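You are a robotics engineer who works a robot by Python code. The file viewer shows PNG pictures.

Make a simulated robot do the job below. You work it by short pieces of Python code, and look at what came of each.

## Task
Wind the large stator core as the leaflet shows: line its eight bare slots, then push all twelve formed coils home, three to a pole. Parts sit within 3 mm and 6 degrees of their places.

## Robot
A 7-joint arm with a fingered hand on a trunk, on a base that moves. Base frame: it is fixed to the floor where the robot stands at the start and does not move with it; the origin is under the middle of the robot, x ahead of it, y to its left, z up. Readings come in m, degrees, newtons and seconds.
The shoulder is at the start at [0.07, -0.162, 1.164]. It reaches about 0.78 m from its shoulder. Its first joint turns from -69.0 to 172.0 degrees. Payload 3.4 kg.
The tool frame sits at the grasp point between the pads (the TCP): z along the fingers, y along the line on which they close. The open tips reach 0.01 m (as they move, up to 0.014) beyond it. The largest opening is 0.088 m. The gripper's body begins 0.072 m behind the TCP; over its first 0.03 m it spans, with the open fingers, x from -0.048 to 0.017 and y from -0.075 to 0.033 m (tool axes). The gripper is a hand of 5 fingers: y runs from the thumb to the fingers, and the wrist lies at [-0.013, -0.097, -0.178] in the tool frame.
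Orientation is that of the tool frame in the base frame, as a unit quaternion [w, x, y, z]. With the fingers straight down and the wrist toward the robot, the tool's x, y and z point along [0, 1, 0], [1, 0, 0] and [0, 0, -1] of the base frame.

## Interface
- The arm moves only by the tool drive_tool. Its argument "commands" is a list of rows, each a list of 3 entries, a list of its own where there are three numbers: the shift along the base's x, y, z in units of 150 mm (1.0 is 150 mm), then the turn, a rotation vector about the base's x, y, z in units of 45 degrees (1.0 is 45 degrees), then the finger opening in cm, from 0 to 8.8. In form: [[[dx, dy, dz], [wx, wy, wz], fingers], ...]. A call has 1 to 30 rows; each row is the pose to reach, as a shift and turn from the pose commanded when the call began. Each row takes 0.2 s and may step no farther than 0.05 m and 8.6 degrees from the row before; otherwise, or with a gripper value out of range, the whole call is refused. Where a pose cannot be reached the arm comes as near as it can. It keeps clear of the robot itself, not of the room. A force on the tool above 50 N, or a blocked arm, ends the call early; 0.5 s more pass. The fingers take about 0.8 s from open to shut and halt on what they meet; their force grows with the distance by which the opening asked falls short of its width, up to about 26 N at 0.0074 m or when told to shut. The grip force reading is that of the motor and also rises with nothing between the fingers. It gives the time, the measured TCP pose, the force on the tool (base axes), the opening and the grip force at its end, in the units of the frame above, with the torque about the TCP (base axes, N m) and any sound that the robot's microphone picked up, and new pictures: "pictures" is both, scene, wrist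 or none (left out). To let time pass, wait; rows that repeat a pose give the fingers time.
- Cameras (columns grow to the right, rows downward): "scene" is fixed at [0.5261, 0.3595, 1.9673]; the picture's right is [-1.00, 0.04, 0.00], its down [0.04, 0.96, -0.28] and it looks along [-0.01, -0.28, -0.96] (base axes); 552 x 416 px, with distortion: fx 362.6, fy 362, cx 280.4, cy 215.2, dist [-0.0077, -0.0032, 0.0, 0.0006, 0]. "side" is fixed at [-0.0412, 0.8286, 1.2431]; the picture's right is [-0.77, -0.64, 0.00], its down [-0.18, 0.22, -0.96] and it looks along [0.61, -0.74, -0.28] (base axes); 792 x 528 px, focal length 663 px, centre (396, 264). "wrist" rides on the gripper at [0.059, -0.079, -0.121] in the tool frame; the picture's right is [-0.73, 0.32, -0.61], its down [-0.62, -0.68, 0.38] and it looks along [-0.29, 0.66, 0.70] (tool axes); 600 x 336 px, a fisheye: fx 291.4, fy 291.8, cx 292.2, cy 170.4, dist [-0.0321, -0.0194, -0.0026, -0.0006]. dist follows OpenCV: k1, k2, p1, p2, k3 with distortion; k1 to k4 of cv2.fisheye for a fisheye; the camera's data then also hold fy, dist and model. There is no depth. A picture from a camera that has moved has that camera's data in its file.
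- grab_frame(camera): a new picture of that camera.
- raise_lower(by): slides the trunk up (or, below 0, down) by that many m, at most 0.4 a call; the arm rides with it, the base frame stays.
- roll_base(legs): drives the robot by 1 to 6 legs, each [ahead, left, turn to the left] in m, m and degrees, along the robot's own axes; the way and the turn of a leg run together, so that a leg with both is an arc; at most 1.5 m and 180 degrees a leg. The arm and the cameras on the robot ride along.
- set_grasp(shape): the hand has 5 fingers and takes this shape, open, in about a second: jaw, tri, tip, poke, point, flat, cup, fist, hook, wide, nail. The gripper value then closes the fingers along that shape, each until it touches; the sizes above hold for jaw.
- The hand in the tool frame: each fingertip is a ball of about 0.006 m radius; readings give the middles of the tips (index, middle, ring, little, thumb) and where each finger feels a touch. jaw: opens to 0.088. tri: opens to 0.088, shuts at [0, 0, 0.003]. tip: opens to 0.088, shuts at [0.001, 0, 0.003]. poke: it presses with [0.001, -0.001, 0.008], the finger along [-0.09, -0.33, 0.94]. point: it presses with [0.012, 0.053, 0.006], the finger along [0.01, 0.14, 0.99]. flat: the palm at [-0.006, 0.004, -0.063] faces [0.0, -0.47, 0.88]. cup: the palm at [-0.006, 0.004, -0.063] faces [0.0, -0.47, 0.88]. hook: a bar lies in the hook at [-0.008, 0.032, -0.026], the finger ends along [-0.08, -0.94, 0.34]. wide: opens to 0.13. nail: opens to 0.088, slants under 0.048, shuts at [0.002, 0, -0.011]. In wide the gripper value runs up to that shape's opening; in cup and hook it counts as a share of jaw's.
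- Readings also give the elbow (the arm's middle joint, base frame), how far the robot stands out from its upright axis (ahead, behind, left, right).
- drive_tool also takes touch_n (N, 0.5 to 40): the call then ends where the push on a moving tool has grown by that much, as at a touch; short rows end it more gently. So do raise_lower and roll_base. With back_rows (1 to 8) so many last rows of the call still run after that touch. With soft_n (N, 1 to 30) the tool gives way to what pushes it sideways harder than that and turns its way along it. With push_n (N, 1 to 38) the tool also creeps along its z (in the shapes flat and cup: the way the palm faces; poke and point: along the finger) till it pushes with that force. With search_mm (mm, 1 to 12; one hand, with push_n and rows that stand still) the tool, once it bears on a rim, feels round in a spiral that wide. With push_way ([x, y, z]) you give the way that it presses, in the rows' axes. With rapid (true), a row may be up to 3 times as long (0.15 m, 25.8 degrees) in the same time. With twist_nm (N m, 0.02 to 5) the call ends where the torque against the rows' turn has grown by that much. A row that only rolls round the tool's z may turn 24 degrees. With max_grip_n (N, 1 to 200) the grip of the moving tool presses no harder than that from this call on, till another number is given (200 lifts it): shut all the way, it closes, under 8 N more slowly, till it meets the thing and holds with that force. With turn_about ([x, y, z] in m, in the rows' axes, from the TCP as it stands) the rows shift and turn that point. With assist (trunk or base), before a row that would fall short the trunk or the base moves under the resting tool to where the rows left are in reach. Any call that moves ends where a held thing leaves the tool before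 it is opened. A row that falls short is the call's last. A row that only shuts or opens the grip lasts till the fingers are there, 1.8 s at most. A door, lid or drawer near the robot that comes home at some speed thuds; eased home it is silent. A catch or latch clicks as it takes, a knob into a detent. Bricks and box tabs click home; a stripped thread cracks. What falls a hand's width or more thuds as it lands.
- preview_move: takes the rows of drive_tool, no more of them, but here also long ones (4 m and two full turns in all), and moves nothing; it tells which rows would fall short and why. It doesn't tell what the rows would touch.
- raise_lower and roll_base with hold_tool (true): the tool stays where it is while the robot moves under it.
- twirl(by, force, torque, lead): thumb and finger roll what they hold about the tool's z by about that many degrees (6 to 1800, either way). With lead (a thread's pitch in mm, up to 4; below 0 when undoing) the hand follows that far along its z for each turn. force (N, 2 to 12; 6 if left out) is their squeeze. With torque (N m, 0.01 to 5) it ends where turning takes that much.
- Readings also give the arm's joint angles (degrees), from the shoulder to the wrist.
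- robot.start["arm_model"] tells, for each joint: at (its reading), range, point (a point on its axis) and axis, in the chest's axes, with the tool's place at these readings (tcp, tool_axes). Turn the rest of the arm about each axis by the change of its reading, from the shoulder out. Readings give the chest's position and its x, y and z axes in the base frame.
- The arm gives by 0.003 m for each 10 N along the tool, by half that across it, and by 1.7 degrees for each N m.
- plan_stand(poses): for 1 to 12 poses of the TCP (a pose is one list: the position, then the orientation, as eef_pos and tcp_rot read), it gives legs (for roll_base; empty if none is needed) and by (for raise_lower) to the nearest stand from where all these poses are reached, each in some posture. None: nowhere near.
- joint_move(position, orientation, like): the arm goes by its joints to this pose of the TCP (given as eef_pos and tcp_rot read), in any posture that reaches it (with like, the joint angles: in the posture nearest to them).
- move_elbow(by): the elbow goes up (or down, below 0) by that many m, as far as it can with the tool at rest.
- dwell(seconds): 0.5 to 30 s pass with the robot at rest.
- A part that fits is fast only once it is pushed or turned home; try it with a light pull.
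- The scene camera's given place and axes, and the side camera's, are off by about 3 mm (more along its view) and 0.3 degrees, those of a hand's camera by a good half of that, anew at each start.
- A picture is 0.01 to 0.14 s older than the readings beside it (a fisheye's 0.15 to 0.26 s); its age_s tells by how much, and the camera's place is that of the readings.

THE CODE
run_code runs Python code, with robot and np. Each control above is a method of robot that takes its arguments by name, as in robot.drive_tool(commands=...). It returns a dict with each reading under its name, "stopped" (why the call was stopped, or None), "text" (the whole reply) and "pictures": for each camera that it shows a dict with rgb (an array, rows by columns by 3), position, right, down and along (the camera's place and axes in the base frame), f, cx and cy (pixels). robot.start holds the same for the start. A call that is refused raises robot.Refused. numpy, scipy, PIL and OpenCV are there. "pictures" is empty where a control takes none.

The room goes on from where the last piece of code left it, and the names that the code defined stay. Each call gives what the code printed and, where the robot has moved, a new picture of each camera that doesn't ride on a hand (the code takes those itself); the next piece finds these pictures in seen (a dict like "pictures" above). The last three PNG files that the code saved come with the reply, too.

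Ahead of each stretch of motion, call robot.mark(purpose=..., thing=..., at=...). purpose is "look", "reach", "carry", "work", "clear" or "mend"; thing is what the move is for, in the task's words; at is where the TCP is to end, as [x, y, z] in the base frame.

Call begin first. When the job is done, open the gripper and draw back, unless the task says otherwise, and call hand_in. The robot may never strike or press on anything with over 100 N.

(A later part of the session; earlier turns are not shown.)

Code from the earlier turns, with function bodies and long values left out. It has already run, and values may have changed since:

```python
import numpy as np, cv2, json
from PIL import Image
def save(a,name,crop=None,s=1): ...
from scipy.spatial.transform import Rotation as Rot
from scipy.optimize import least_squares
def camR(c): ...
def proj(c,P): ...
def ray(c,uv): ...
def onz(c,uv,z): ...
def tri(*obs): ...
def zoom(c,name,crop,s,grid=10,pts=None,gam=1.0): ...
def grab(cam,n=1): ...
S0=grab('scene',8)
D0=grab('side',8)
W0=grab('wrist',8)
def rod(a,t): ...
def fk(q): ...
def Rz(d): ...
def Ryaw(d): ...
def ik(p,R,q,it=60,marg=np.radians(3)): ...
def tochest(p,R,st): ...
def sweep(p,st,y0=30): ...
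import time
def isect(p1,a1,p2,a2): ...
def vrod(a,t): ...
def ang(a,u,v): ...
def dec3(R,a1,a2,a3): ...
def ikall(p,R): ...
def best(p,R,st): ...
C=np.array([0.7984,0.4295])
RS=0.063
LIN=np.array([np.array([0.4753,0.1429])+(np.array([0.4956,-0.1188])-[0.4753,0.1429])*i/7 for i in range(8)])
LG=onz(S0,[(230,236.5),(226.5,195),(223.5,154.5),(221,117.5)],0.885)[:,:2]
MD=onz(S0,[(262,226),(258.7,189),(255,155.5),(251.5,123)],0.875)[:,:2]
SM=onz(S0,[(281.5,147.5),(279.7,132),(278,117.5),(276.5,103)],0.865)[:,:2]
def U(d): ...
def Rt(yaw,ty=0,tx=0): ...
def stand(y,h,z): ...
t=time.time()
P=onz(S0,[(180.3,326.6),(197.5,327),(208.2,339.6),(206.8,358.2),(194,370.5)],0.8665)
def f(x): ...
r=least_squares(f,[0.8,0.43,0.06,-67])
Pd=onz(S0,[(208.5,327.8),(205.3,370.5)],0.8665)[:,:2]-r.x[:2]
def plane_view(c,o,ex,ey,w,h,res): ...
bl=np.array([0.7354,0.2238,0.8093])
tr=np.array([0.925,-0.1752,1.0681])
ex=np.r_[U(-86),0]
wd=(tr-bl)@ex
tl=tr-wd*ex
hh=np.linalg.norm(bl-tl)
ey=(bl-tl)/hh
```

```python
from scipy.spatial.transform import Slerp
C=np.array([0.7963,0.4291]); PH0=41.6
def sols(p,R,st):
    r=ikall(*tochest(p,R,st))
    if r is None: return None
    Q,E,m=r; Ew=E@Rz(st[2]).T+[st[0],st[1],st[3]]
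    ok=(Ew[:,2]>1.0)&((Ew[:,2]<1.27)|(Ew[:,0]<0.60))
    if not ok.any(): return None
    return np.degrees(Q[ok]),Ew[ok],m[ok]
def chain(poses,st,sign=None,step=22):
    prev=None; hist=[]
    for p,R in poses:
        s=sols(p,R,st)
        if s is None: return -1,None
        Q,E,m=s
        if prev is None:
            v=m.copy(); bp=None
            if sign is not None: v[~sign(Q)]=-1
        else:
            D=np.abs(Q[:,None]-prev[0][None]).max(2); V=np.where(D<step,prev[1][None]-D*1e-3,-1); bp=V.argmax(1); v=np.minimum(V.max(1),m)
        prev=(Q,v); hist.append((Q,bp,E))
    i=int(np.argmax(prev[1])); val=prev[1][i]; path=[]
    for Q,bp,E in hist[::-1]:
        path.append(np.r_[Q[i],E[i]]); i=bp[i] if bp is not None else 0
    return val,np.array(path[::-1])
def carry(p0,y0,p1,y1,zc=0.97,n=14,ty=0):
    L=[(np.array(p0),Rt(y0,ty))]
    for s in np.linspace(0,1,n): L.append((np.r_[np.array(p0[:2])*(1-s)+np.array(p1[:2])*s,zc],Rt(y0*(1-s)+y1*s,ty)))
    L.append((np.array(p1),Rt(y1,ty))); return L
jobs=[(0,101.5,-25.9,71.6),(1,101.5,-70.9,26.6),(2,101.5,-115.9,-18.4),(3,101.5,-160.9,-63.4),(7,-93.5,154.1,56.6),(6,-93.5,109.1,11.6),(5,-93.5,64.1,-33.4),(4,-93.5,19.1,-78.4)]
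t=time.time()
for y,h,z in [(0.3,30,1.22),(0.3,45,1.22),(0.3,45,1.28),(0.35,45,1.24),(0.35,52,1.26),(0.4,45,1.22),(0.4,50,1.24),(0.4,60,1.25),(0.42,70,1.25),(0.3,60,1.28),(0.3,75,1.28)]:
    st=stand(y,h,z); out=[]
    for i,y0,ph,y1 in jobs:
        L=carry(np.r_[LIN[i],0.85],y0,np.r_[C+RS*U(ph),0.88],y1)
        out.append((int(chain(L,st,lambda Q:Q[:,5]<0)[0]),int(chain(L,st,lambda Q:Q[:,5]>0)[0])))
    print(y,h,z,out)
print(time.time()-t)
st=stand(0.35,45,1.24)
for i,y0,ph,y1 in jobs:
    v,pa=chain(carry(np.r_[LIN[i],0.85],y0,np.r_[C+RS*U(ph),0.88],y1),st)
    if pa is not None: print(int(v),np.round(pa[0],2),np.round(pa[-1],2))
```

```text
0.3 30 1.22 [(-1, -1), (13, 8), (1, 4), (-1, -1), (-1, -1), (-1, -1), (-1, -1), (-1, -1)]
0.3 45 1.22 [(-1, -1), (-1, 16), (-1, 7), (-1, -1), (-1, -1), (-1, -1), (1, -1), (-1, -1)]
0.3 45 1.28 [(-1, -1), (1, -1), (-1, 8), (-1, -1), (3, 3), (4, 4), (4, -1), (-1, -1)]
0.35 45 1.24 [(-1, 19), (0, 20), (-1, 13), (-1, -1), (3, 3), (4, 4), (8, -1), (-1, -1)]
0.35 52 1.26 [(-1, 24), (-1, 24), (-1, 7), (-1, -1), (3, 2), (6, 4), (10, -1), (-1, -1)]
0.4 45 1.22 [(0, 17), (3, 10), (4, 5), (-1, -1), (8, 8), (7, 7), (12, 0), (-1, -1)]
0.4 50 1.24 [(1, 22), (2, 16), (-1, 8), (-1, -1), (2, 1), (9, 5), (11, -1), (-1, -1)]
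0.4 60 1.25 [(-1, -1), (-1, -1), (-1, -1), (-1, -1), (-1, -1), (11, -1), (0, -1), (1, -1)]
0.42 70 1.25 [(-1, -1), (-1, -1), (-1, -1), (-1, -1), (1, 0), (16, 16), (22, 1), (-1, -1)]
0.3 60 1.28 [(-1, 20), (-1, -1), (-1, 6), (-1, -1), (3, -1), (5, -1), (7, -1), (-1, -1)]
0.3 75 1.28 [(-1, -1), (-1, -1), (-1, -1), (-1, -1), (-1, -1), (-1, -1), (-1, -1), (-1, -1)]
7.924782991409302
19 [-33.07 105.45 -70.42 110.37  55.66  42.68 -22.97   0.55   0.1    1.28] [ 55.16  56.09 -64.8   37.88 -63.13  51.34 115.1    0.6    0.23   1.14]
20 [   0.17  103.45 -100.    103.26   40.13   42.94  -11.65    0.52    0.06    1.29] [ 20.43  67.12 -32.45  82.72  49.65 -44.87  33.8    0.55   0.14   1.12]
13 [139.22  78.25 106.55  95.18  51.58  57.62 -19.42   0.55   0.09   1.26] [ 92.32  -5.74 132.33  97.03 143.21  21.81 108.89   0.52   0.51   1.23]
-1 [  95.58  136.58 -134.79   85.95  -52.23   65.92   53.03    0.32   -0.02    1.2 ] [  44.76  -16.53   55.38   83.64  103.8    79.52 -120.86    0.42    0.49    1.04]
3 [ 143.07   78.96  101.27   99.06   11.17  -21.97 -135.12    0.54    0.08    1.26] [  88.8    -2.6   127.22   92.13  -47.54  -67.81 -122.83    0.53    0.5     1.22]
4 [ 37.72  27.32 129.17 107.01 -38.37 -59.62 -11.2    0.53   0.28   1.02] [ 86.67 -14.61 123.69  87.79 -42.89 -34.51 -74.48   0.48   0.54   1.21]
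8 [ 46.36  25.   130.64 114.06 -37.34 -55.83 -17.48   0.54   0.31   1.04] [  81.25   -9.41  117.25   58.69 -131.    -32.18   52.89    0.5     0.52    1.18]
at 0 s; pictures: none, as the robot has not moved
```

```python
def nat(Q): return (Q[:,2]<20)
def score(poses,st,cond=nat):
    return chain(poses,st,cond,step=14)
def col(p,R,hs=(0,0.04,0.08)): return [(np.array(p)+[0,0,h],R) for h in hs]
def scan(p,R,ys,hs=(0,20,40,60,80),zs=(1.1,1.18,1.26,1.34,1.42),cond=nat,top=5):
    out=[]
    for y in ys:
        for h in hs:
            for z in zs:
                v,pa=score(col(p,R,(0,0.035,0.07)),stand(y,h,z),cond)
                if v>0: out.append((int(v),round(y,2),h,z,np.round(pa[0][:7]).astype(int).tolist(),np.round(pa[0][7:],2).tolist()))
    out.sort(key=lambda a:-a[0]); 
    for o in out[:top]: print('    ',o)
    return out
t=time.time()
for ty in (0,):
  for nm,p in (('LG0',np.r_[LG[0],0.88]),('MD0',np.r_[MD[0],0.87]),('SM0',np.r_[SM[0],0.86])):
    print(nm,ty,'yaw184'); scan(p,Rt(184,ty),p[1]+np.arange(-0.3,0.41,0.1),cond=None)
for ph,ty in ((131.6,0),(131.6,-20),(131.6,20),(-138.4,0),(-138.4,20),(-138.4,-20)):
    print('place',ph,ty); scan(np.r_[C+RS*U(ph),0.89],Rt(ph,ty),np.arange(0.1,0.81,0.1),cond=None,top=4)
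print(time.time()-t)
```

```text
LG0 0 yaw184
     (8, np.float64(-0.09), 80, 1.18, [-54, 129, -29, 81, 12, 67, 11], [0.62, 0.07, 1.27])
     (8, np.float64(0.01), 80, 1.18, [-57, 131, -50, 88, 28, 68, -15], [0.61, 0.17, 1.27])
     (8, np.float64(0.21), 80, 1.18, [9, 112, -103, 80, -10, 67, -13], [0.61, 0.18, 1.27])
     (8, np.float64(0.31), 60, 1.26, [-9, 94, -63, 64, -35, 72, -3], [0.6, 0.15, 1.26])
     (7, np.float64(0.21), 60, 1.18, [-21, 112, -46, 86, -29, 69, 10], [0.61, 0.09, 1.26])
MD0 0 yaw184
     (31, np.float64(0.28), 60, 1.26, [-13, 103, -74, 93, -28, 47, -4], [0.6, 0.12, 1.3])
     (31, np.float64(0.28), 60, 1.34, [-17, 87, -65, 78, -37, 49, 1], [0.59, 0.1, 1.3])
     (30, np.float64(0.28), 60, 1.42, [17, 70, -110, 55, -19, 51, -11], [0.58, 0.14, 1.29])
     (27, np.float64(0.18), 60, 1.26, [14, 99, -78, 103, -53, 53, 30], [0.6, 0.0, 1.28])
     (26, np.float64(0.18), 60, 1.42, [6, 70, -72, 68, -55, 54, 20], [0.58, 0.04, 1.29])
SM0 0 yaw184
     (38, np.float64(0.11), 60, 1.42, [-6, 67, -103, 56, -2, 42, -32], [0.56, -0.07, 1.28])
     (32, np.float64(0.11), 40, 1.26, [-30, 104, -51, 101, -51, 44, 7], [0.55, -0.18, 1.3])
     (32, np.float64(0.11), 40, 1.42, [24, 69, -109, 64, -47, 46, -1], [0.53, -0.15, 1.29])
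     (32, np.float64(0.11), 60, 1.18, [127, 68, 101, 105, 29, 41, -70], [0.63, 0.0, 1.23])
     (31, np.float64(-0.49), 80, 1.34, [57, 58, -107, 83, 128, -44, -110], [0.65, -0.35, 1.23])
place 131.6 0
     (12, np.float64(0.3), 60, 1.26, [79, 56, -134, 38, -7, 68, 59], [0.63, 0.32, 1.2])
     (10, np.float64(0.2), 80, 1.26, [69, 68, -130, 31, 1, 70, 60], [0.62, 0.31, 1.19])
     (10, np.float64(0.3), 80, 1.26, [51, 83, -105, 45, -9, 68, 55], [0.63, 0.33, 1.21])
     (9, np.float64(0.3), 80, 1.18, [-25, 102, -35, 58, 1, 67, 55], [0.63, 0.33, 1.21])
place 131.6 -20
     (37, np.float64(0.1), 80, 1.26, [65, 70, -105, 49, -17, 42, 59], [0.63, 0.21, 1.2])
     (37, np.float64(0.2), 80, 1.18, [-19, 103, -30, 74, 2, 40, 47], [0.63, 0.23, 1.22])
     (35, np.float64(0.2), 60, 1.26, [72, 59, -107, 56, -28, 42, 62], [0.63, 0.2, 1.2])
     (34, np.float64(0.2), 80, 1.34, [16, 68, -49, 44, -27, 47, 48], [0.61, 0.25, 1.22])
place 131.6 20
place -138.4 0
     (7, np.float64(0.5), 60, 1.26, [81, 44, 137, 50, -150, -73, 126], [0.61, 0.54, 1.21])
     (6, np.float64(0.4), 80, 1.26, [78, 58, 140, 52, -147, -75, 128], [0.6, 0.53, 1.21])
     (6, np.float64(0.5), 80, 1.18, [-50, 107, -67, 58, -1, 70, -50], [0.61, 0.54, 1.21])
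     (5, np.float64(0.5), 60, 1.18, [-59, 121, -27, 62, -27, 74, -29], [0.61, 0.47, 1.24])
place -138.4 20
     (29, np.float64(0.6), 80, 1.18, [122, 74, 109, 65, 0, 49, -43], [0.61, 0.64, 1.2])
     (27, np.float64(0.5), 80, 1.18, [133, 65, 117, 75, -21, 52, -20], [0.61, 0.57, 1.24])
     (27, np.float64(0.6), 60, 1.18, [90, 39, 118, 72, 33, 54, -58], [0.6, 0.67, 1.17])
     (26, np.float64(0.7), 60, 1.18, [84, 55, 120, 58, 34, 55, -64], [0.6, 0.68, 1.15])
place -138.4 -20
5.035503625869751
at 0 s; pictures: none, as the robot has not moved
```

```python
robot.mark(purpose='reach',thing='slot liner',at=[float(LIN[3][0]),float(LIN[3][1]),0.85])
last=robot.set_grasp(shape='tip'); print(last['text'])
W1=grab('wrist',4); zoom(W1,'a.png',(0,0,600,336),2.2,grid=40,gam=0.8)
D1=grab('side',4); zoom(D1,'b.png',(460,20,640,220),5,grid=20,gam=0.7)
```

```text
time_s: 0.9
eef_pos: [0.3939, 0.0242, 1.0953]
tcp_rot: [-0.001, 0.708, 0.707, 0.0]
wrist_force: [-0.3, 0.0, 0.3]
wrist_torque: [-0.02, 0.01, -0.01]
gripper_width: 0.088
finger_force: 0.0
shape: tip
fingertips: [[-0.0006, 0.0497, 0.0024], [-0.0076, -0.003, -0.0352], [-0.0209, -0.0072, -0.0426], [-0.0324, -0.0078, -0.0471], [-0.0001, -0.0503, 0.0009]]
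joint angles: [132.7, 18.7, -107.0, 127.6, 84.9, -74.6, 108.8]
elbow: [0.2978, -0.234, 1.3629]
trunk travel left (down, up): [-0.65, 0.29]
robot x, y, heading: [0.0005, -0.0014, 0.1]
stands out: [0.452, 0.261, 0.261, 0.304]
chest position: [0.0007, -0.0007, 1.1638]
chest axes: [[1.0, 0.0, -0.0006], [0.0, 1.0, 0.001], [0.0006, -0.001, 1.0]]
at 1 s; pictures: scene, side, a.png, b.png
```

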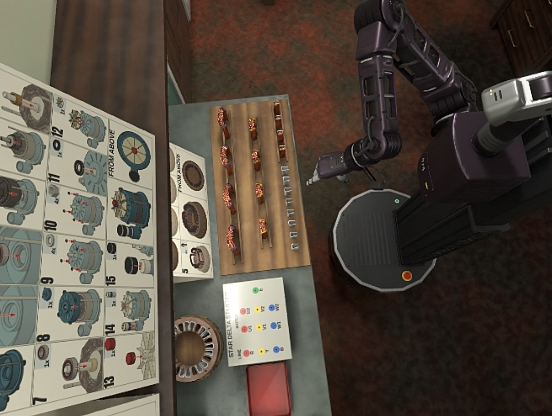

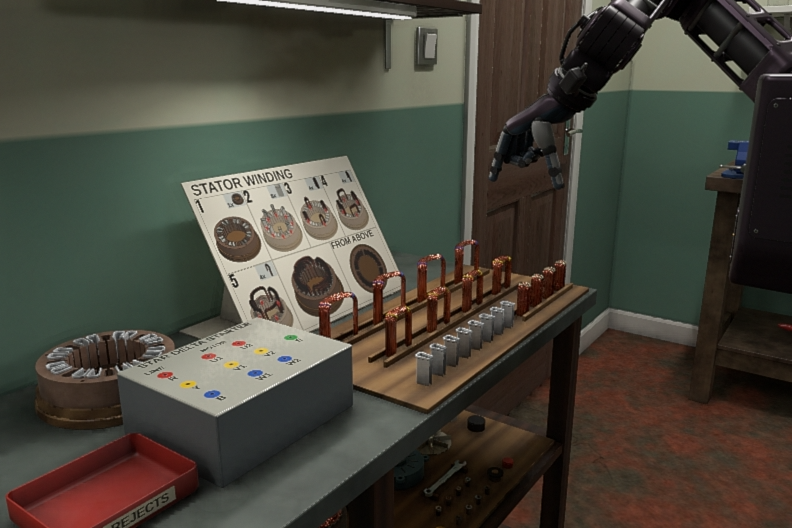

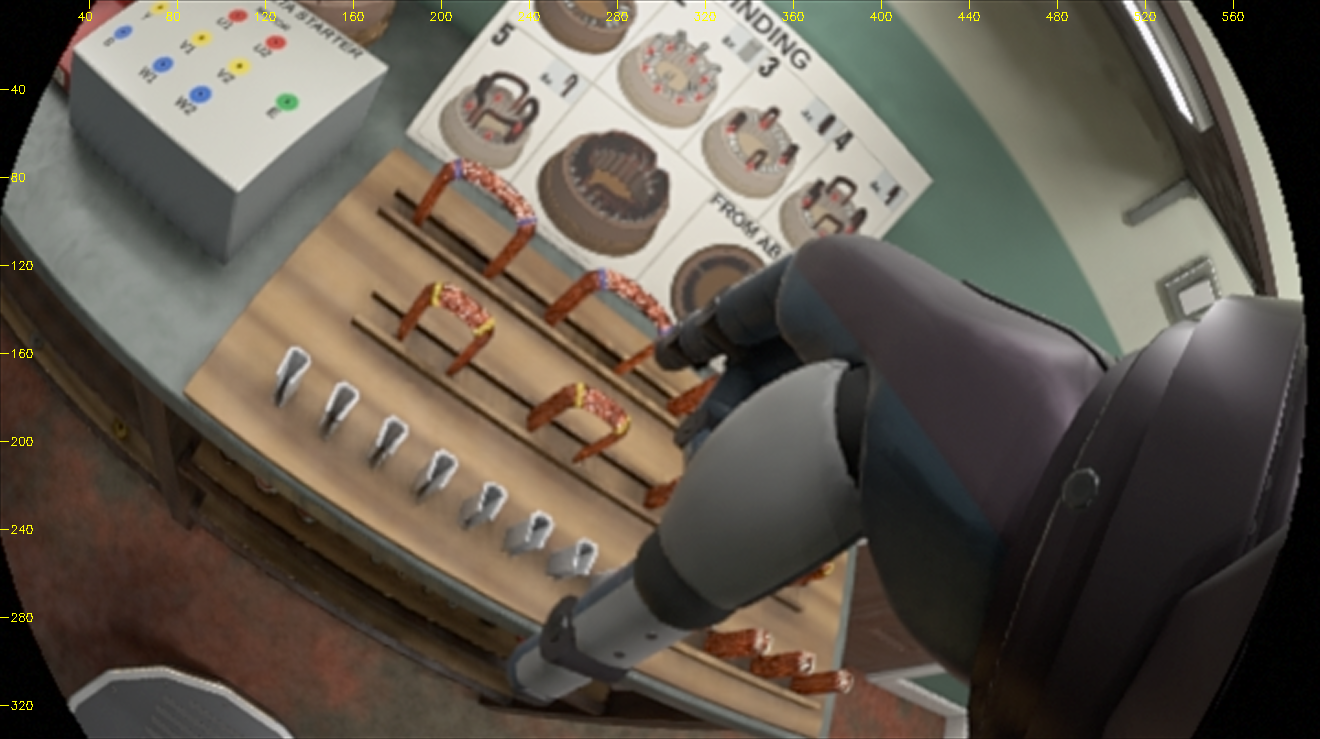

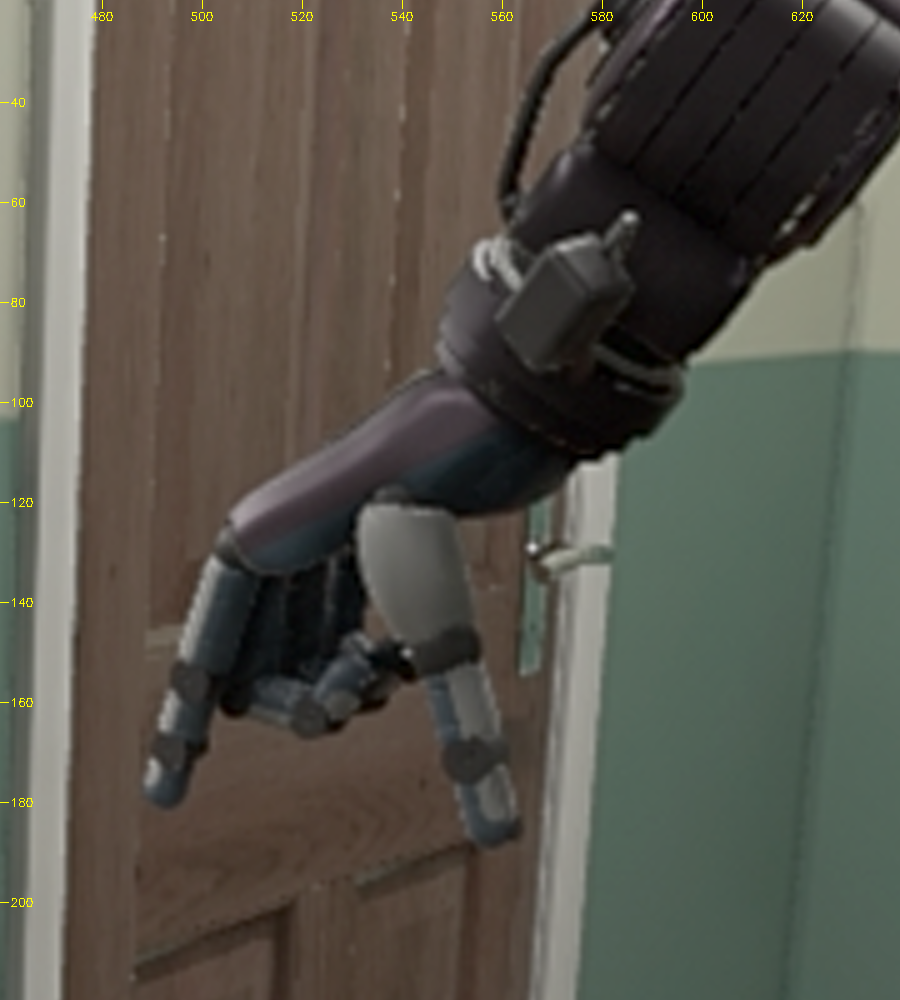

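```python
def q2R(q): return Rot.from_quat([q[1],q[2],q[3],q[0]]).as_matrix()
def R2q(R): q=Rot.from_matrix(R).as_quat(); return [float(q[3]),float(q[0]),float(q[1]),float(q[2])]
def pose(): return np.array(last['eef_pos'],float),q2R(last['tcp_rot'])
GRIP=8.8; LOG=[]
def brief(r=None):
    r=r or last; R=q2R(r['tcp_rot']); y=np.degrees(np.arctan2(R[1,1],R[0,1]))
    print('t',r['time_s'],'pos',np.array(r['eef_pos']),'yaw %.1f'%y,'F',r['wrist_force'],'T',r['wrist_torque'],'w',r['gripper_width'],'ff',r['finger_force'],'stop',r['stopped'])
    ex=[l for l in r['text'].split('\n') if l.split(':')[0] not in ('time_s','eef_pos','tcp_rot','wrist_force','wrist_torque','gripper_width','finger_force','shape','fingertips','joint angles','elbow','trunk travel left (down, up)','robot x, y, heading','stands out','chest position','chest axes')]
    if ex: print('   ',' | '.join(ex))
def mkrows(wps,v=0.04,w=7.5,ease=True,n=None):
    # wps: list of (p,R,grip); smooth rows from the present pose
    p0,R0=pose(); P=[p0]+[np.array(a[0],float) for a in wps]; Rs=[R0]+[a[1] if a[1] is not None else None for a in wps]
    for i in range(1,len(Rs)):
        if Rs[i] is None: Rs[i]=Rs[i-1]
    G=[GRIP]+[a[2] for a in wps]
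    for i in range(1,len(G)):
        if G[i] is None: G[i]=G[i-1]
    L=[max(np.linalg.norm(P[i+1]-P[i])/v,np.degrees(Rot.from_matrix(Rs[i+1]@Rs[i].T).magnitude())/w,1e-3) for i in range(len(wps))]
    T=np.r_[0,np.cumsum(L)]; sl=Slerp(T,Rot.from_matrix(np.array(Rs)))
    if n is None: n=max(1,int(np.ceil(T[-1]+(1.2 if ease and T[-1]>1 else 0))))
    if ease and n>=3:
        wt=np.ones(n); wt[0]=0.55; wt[-1]=0.4
        if n>4: wt[-2]=0.85
    else: wt=np.ones(n)
    ts=np.minimum(np.cumsum(wt)/wt.sum()*T[-1],T[-1]); rows=[]
    for t in ts:
        p=np.array([np.interp(t,T,[q[k] for q in P]) for k in range(3)]); R=sl(t).as_matrix()
        rows.append([((p-p0)/0.15).tolist(),(Rot.from_matrix(R@R0.T).as_rotvec()/np.radians(45)).tolist(),float(np.interp(t,T,G))])
    return rows
def run(rows,**kw):
    global last,GRIP
    last=robot.drive_tool(commands=rows,**kw); GRIP=rows[-1][2]; LOG.append({k:v for k,v in last.items() if k!='pictures'}); brief(); return last
def go(wps,v=0.04,w=7.5,n=None,ease=True,check=False,**kw):
    rows=mkrows(wps,v,w,ease,n)
    if check:
        pr=robot.preview_move(commands=rows); print(pr['text'])
    return run(rows,**kw)
def shot(cam='wrist',n=4):
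    c=grab(cam,n); c['tcp']=pose(); c['tips']=np.array(last['fingertips']); return c
rows=mkrows([(np.r_[LIN[3]-[0.01,0],0.96],Ryaw(4.2),4.5),(np.r_[LIN[3],0.895],None,3.8)])
print(len(rows)); print(robot.preview_move(commands=rows))
```

```text
7
{'stopped': None, 'text': 'every row is in reach\nfingertips at the last pose, as now bent (base frame): [[0.534, 0.035, 0.893], [0.482, 0.024, 0.93], [0.479, 0.01, 0.937], [0.479, 0.0, 0.942], [0.435, 0.028, 0.894]]', 'every row is in reach': '', 'fingertips at the last pose, as now bent (base frame)': [[0.534, 0.035, 0.893], [0.482, 0.024, 0.93], [0.479, 0.01, 0.937], [0.479, 0.0, 0.942], [0.435, 0.028, 0.894]], 'pictures': {}}
at 1 s; pictures: scene, side
```

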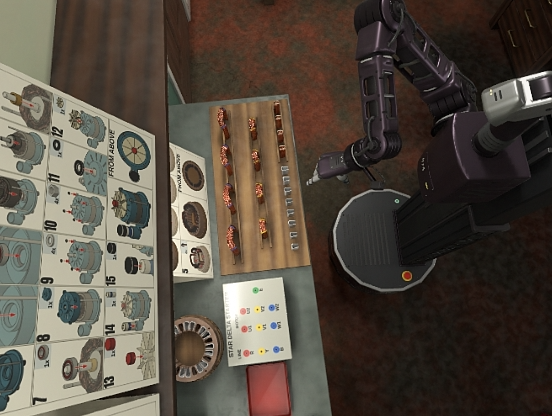

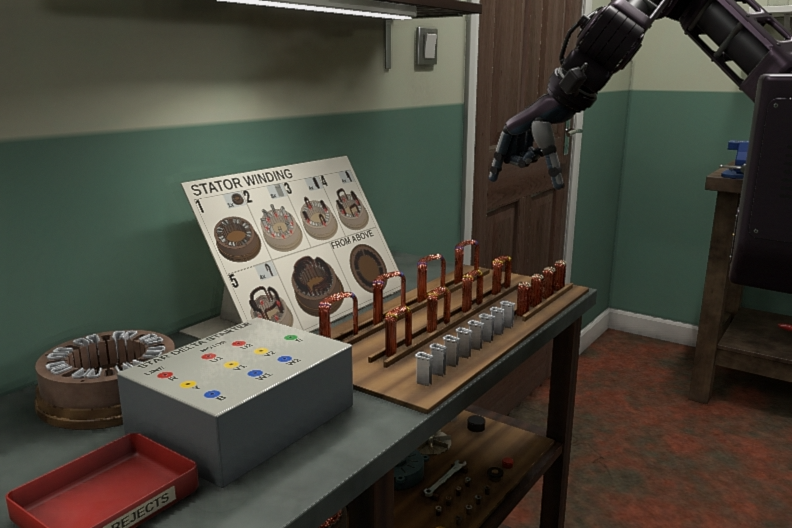

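```python
W1['tcp']=pose(); W0['tcp']=(np.array(robot.start['eef_pos']),q2R(robot.start['tcp_rot']))
run(rows); print(last['fingertips'],last['joint angles'])
W2=shot('wrist',8); D2=grab('side',8)
zoom(W2,'a.png',(0,0,600,336),2.4,grid=40,gam=0.8)
zoom(W2,'b.png',(120,100,300,260),8,grid=10,gam=0.9)
zoom(D2,'c.png',(400,260,540,400),8,grid=10,gam=0.8)
```

```text
t 3.4 pos [0.4851 0.0304 0.8947] yaw 3.9 F [-1.4, 0.3, 0.0] T [0.01, 0.03, -0.01] w 0.0383 ff 0.1 stop None
    joints allow a turn about the tool's z of: [90.0, -50.0]
[[-0.0003, 0.0252, 0.0026], [-0.0068, -0.0033, -0.0392], [-0.0205, -0.0055, -0.0456], [-0.0309, -0.0073, -0.0521], [0.0001, -0.0258, 0.003]] [103.7, 12.4, -124.9, 110.5, 49.8, -63.0, 111.7]
at 3 s; pictures: scene, side, a.png, b.png, c.png
```

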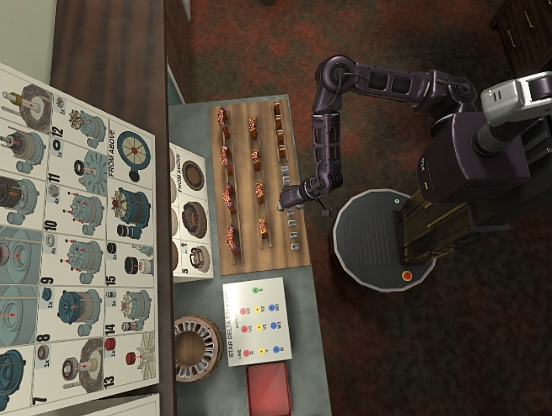

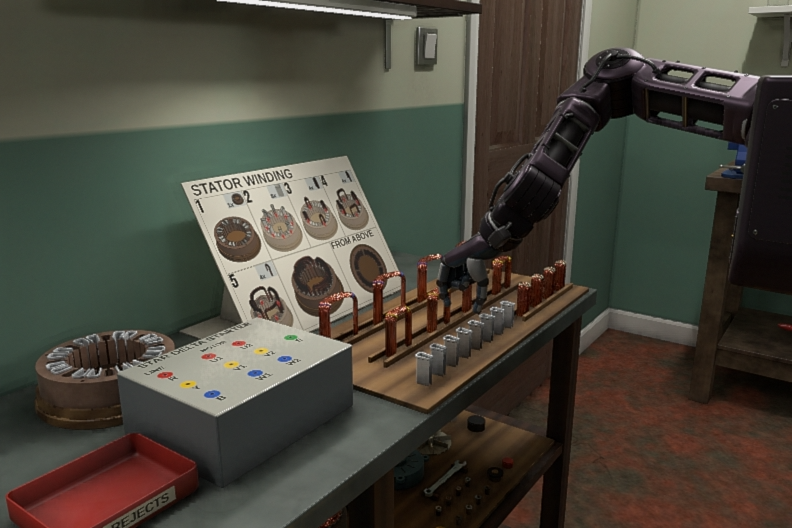

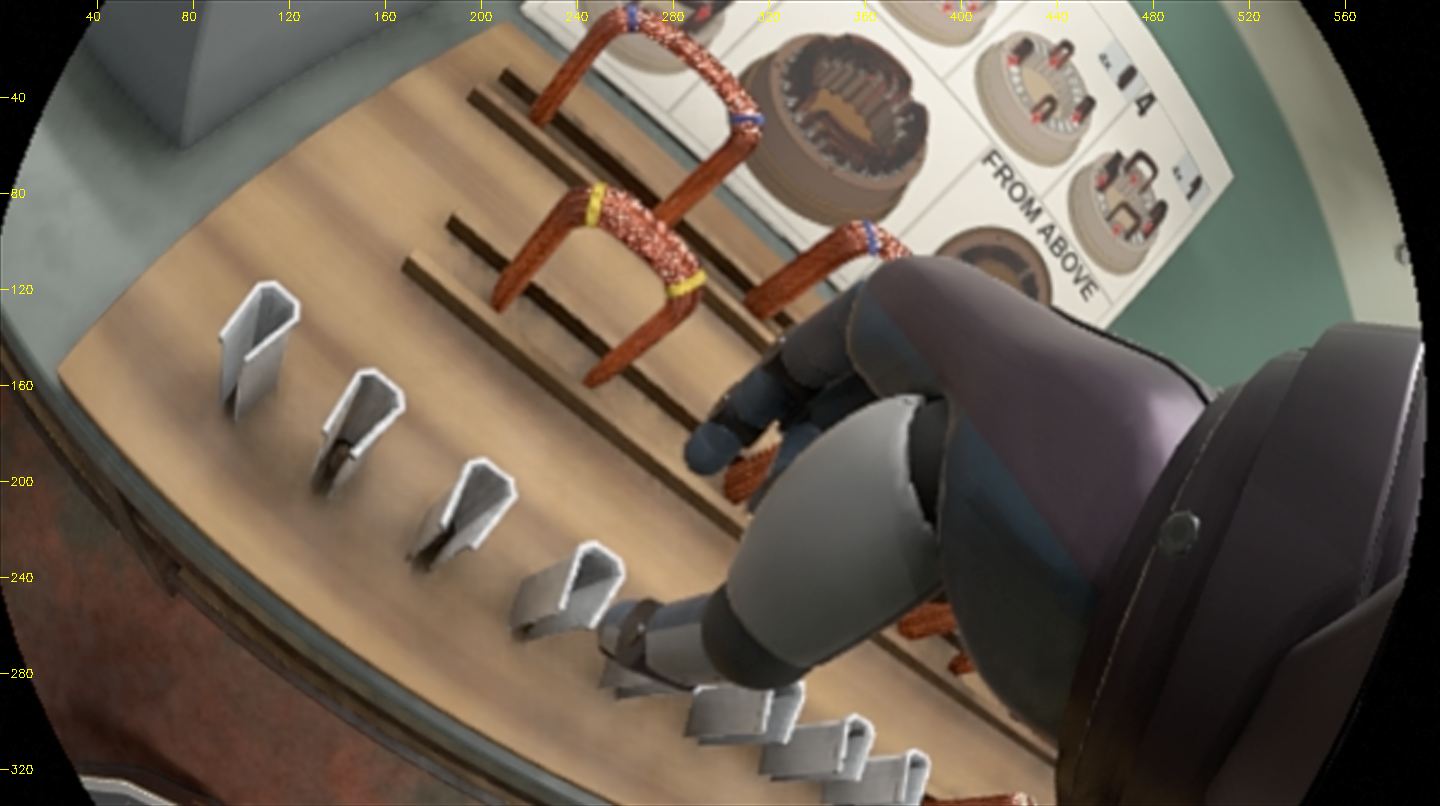

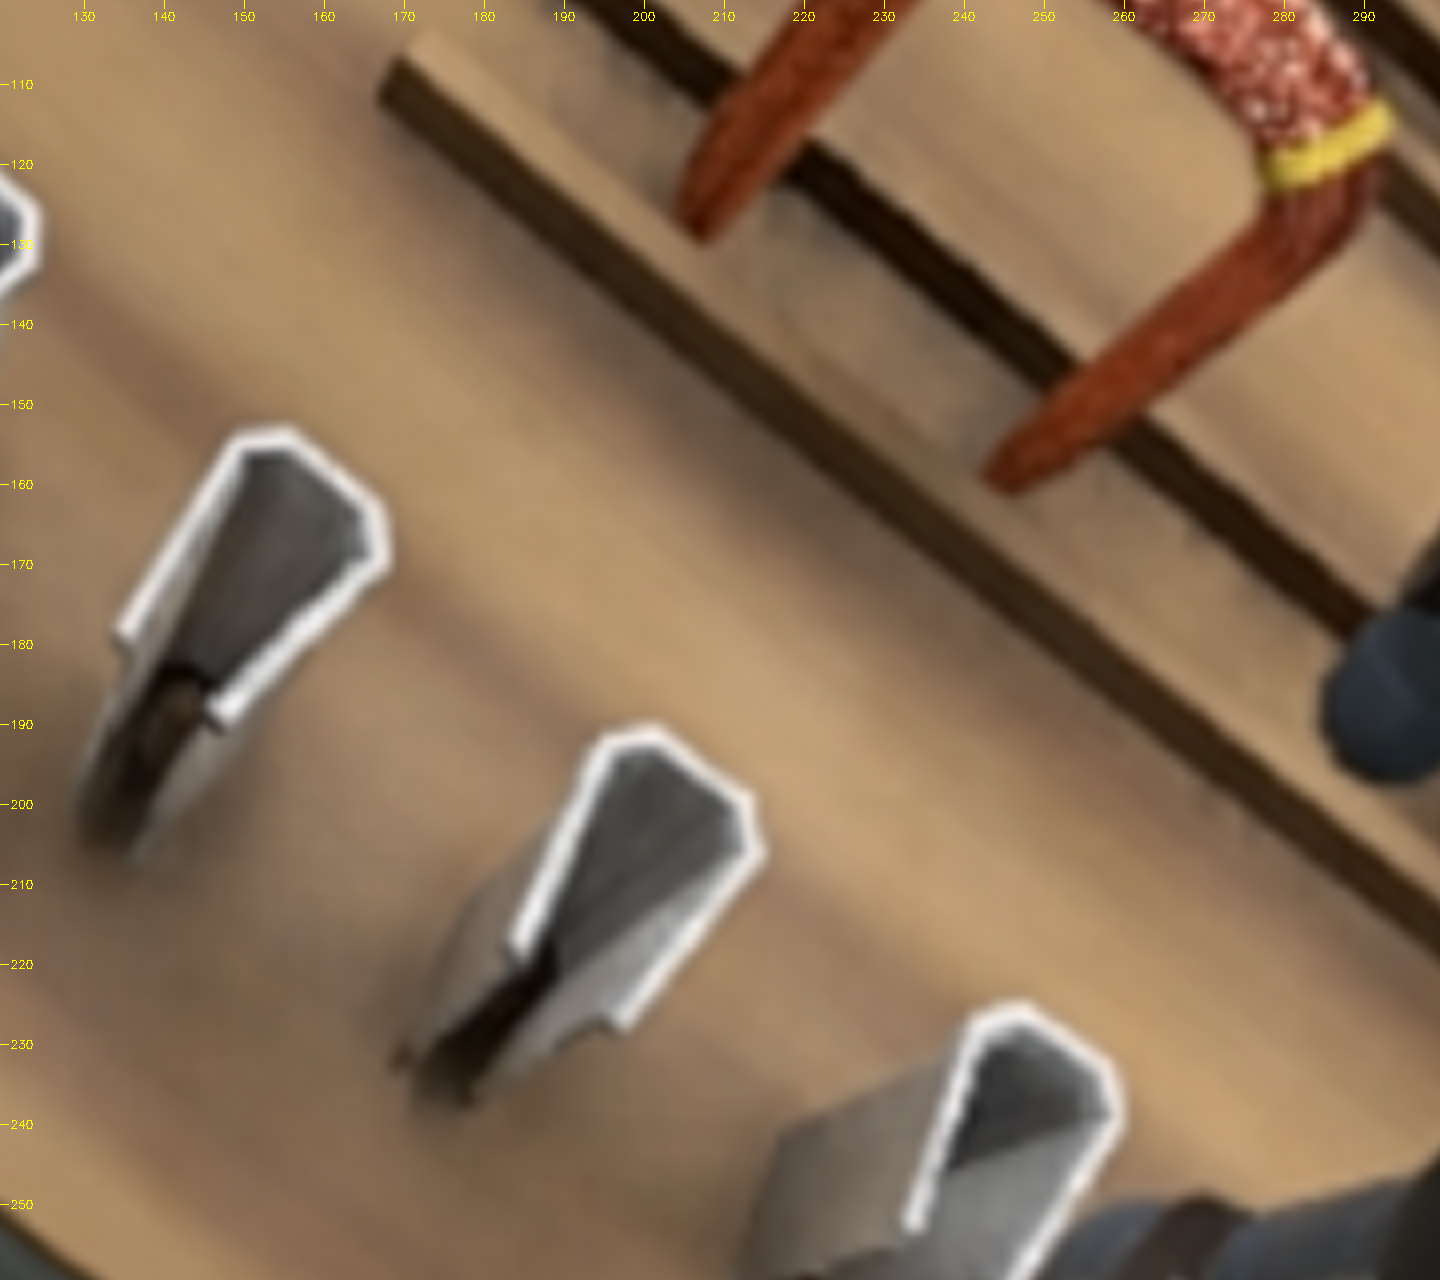

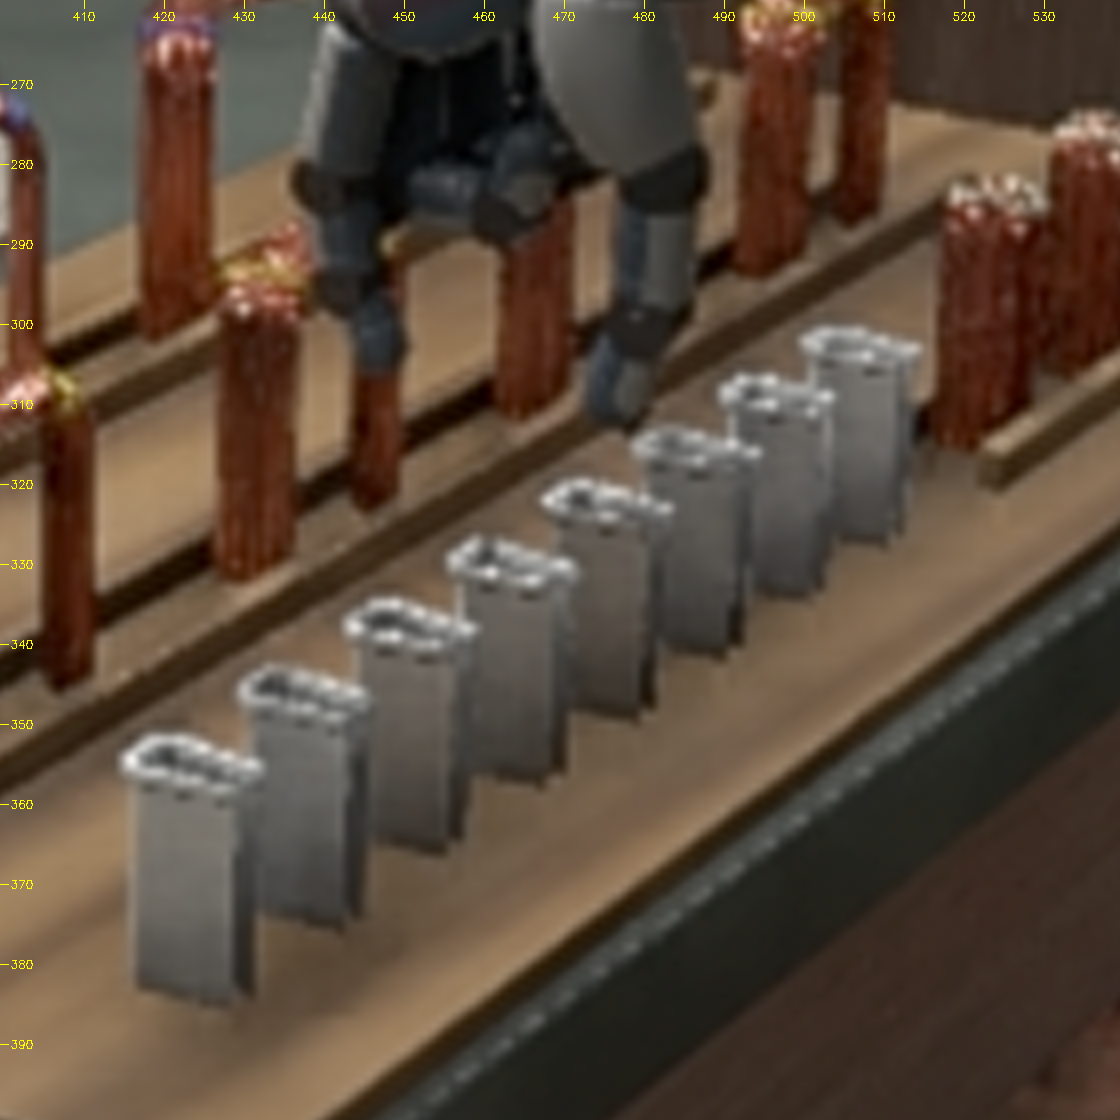

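```python
from scipy.ndimage import map_coordinates, gaussian_filter
def camintool(c):
    p,R=c['tcp']; return R.T@(c['position']-p), camR(c)@R
for c in (W0,W1,W2): 
    a,b=camintool(c); print(a,b.ravel())
p,R=W2['tcp']; tw=p+W2['tips']@R.T; print('tips pred',proj(W2,tw[[0,4]]),proj(D2,tw[[0,4]]))
def samp(img,uv): return map_coordinates(img,[uv[...,1],uv[...,0]],order=3,mode='nearest',prefilter=False)
from scipy.ndimage import spline_filter
def chan(c,kind='min',sig=0.0):
    k='_'+kind+str(sig)
    if k not in c:
        f=c['f32']
        g={'min':lambda:f.min(2),'gray':lambda:f.mean(2),'blue':lambda:f[...,2],'red':lambda:(f[...,0]-f[...,1])/(f[...,0]+f[...,1]+20)*255}[kind]()
        if sig: g=gaussian_filter(g,sig)
        c[k]=spline_filter(g.astype(np.float64),3)
    return c[k]
def cuff_pts(sh):
    a,b,cc,d,L=sh  # half gap, half max width, chamfer length, half back, length ; x outward, origin at mid length
    return np.array([[-L/2,a],[L/2-cc,b],[L/2,d],[L/2,-d],[L/2-cc,-b],[-L/2,-a]])
# clicked cuff corners in W2
clk={1:[(135,178.5),(149.5,155),(155.5,154),(166,163.5),(166.8,169),(146.8,189)],2:[(184.3,218.3),(195,192.7),(201,191.5),(212.3,199.7),(213.7,206),(197,227.5)]}
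for z in (0.855,0.858):
  for k,v in clk.items():
    P=onz(W2,v,z); cen=(P[[0,5]].mean(0)+P[[2,3]].mean(0))/2; ax=P[[2,3]].mean(0)-P[[0,5]].mean(0); yaw=np.degrees(np.arctan2(ax[1],ax[0]))
    print(z,k,cen,yaw,np.round(((P-cen)@Rz(yaw))[:,:2]*1000,1).tolist())
zoom(W2,'a.png',(200,160,320,290),9,pts=proj(W2,tw[[0,4]]),gam=0.7)
```

```text
[ 0.0571 -0.0779 -0.1215] [-0.7267  0.3223 -0.6067 -0.6236 -0.68    0.3857 -0.2882  0.6586  0.6952]
[ 0.0569 -0.0777 -0.1216] [-0.7273  0.3226 -0.6058 -0.6232 -0.6803  0.3859 -0.2876  0.6581  0.6959]
[ 0.0594 -0.0786 -0.1225] [-0.7258  0.3248 -0.6063 -0.6241 -0.6819  0.3816 -0.2895  0.6554  0.6976]
tips pred [[294.2225 194.3665]
 [260.4906 268.0558]] [[450.8503 305.2647]
 [479.7903 312.5188]]
0.855 1 [0.478  0.1046 0.855 ] 4.650702443264335 [[-10.7, 4.8], [7.8, 7.1], [11.0, 4.5], [10.6, -4.5], [8.0, -7.1], [-11.0, -4.8]]
0.855 2 [0.481  0.0671 0.855 ] 6.0054430413059485 [[-10.8, 4.7], [7.6, 7.3], [10.8, 4.5], [10.9, -4.5], [7.8, -7.3], [-10.9, -4.7]]
0.858 1 [0.4766 0.1043 0.858 ] 4.65070244326434 [[-10.5, 4.7], [7.6, 6.9], [10.8, 4.4], [10.4, -4.4], [7.8, -7.0], [-10.8, -4.7]]
0.858 2 [0.4795 0.0674 0.858 ] 6.0054430413059565 [[-10.6, 4.6], [7.4, 7.2], [10.6, 4.4], [10.7, -4.4], [7.7, -7.1], [-10.7, -4.6]]
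at 3 s; pictures: a.png
```

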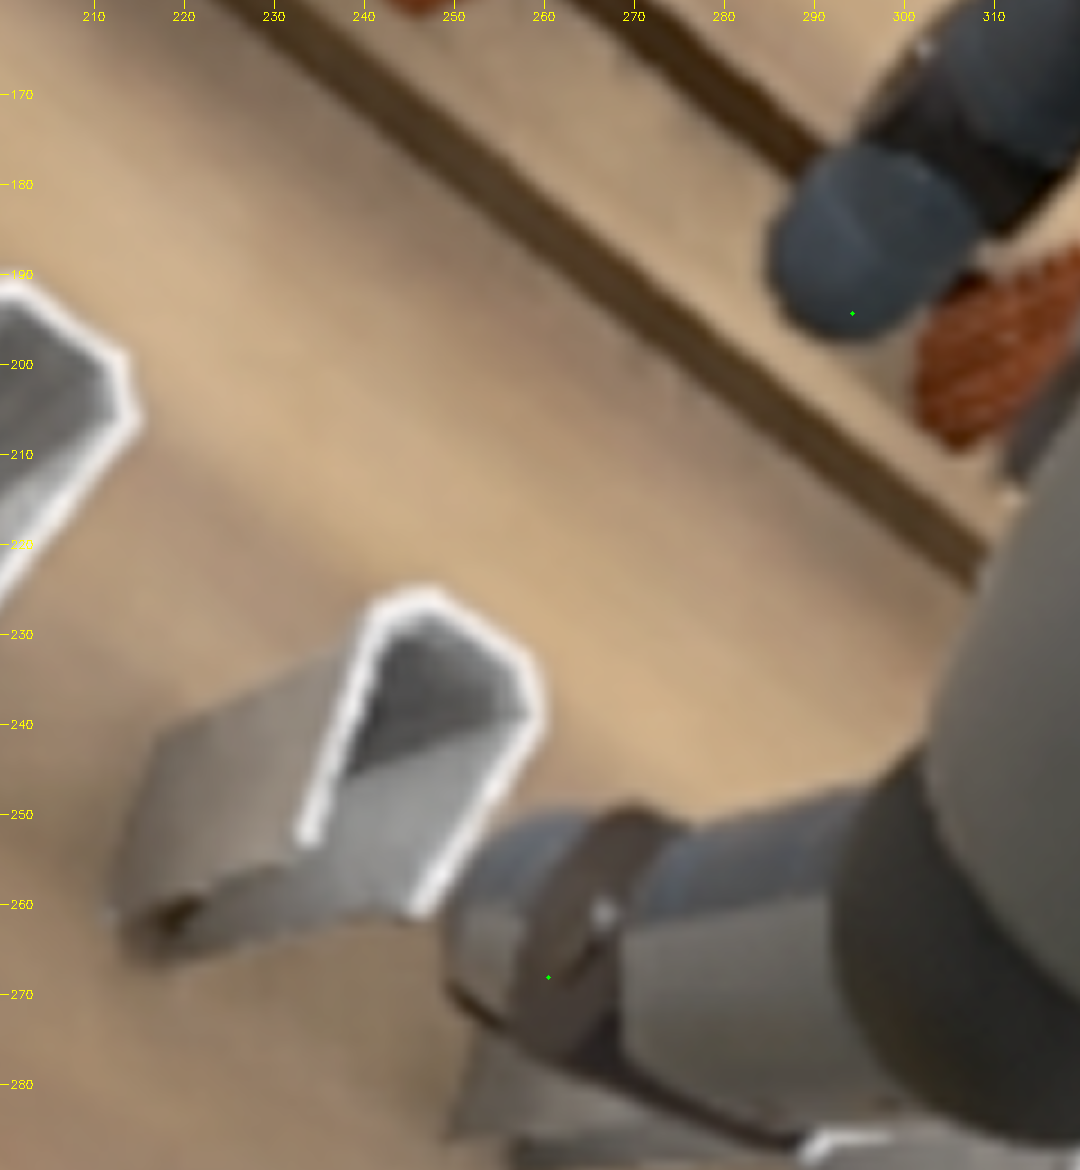

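```python
for i in range(3):
    g=robot.grab_frame(camera='wrist'); c=g['pictures']['wrist']; print(c['position'],c['along'],c['right'],g['text'],g['taken'])
c=last['pictures']; print(c.keys())
def chest(r): return np.array(r['chest position']),np.array(r['chest axes']).T
for r in (robot.start,last):
    P,R,_,_=fk(np.radians(r['joint angles'])); cp,cR=chest(r); Rw=cR@R
    print(cp+cR@P,r['eef_pos'],np.degrees(Rot.from_matrix(Rw@q2R(r['tcp_rot']).T).as_rotvec()),r['chest position'],r['tcp_rot'])
p,R=W1['tcp']; tw=p+np.array([[-0.0006,0.0497,0.0024],[-0.0001,-0.0503,0.0009]])@R.T
print(proj(W1,tw),proj(D1,tw))
zoom(W1,'a.png',(210,120,350,336),5,pts=proj(W1,tw),gam=0.6)
zoom(D1,'b.png',(475,140,580,200),10,pts=proj(D1,tw),gam=0.6)
```

```text
[0.4021 0.0845 1.0168] [ 0.6765 -0.2453 -0.6944] [ 0.3707 -0.7013  0.6088] taken 
[0.4021 0.0845 1.0168] [ 0.6765 -0.2453 -0.6944] [ 0.3707 -0.7013  0.6088] taken 
[0.4021 0.0845 1.0168] [ 0.6765 -0.2453 -0.6944] [ 0.3707 -0.7013  0.6088] taken 
dict_keys([])
[0.3946 0.0254 1.0953] [0.3943, 0.0242, 1.0955] [ 0.0163 -0.1783  0.006 ] [0.0007, -0.0007, 1.1638] [-0.001, 0.708, 0.707, 0.0]
[0.4855 0.0311 0.8957] [0.4851, 0.0304, 0.8947] [-0.036   0.055   0.0695] [0.0013, -0.0016, 1.1624] [0.002, 0.683, 0.731, 0.001]
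[[304.2904 165.7593]
 [239.7258 311.103 ]] [[496.3939 179.9476]
 [561.7665 186.5843]]
at 3 s; pictures: a.png, b.png
```

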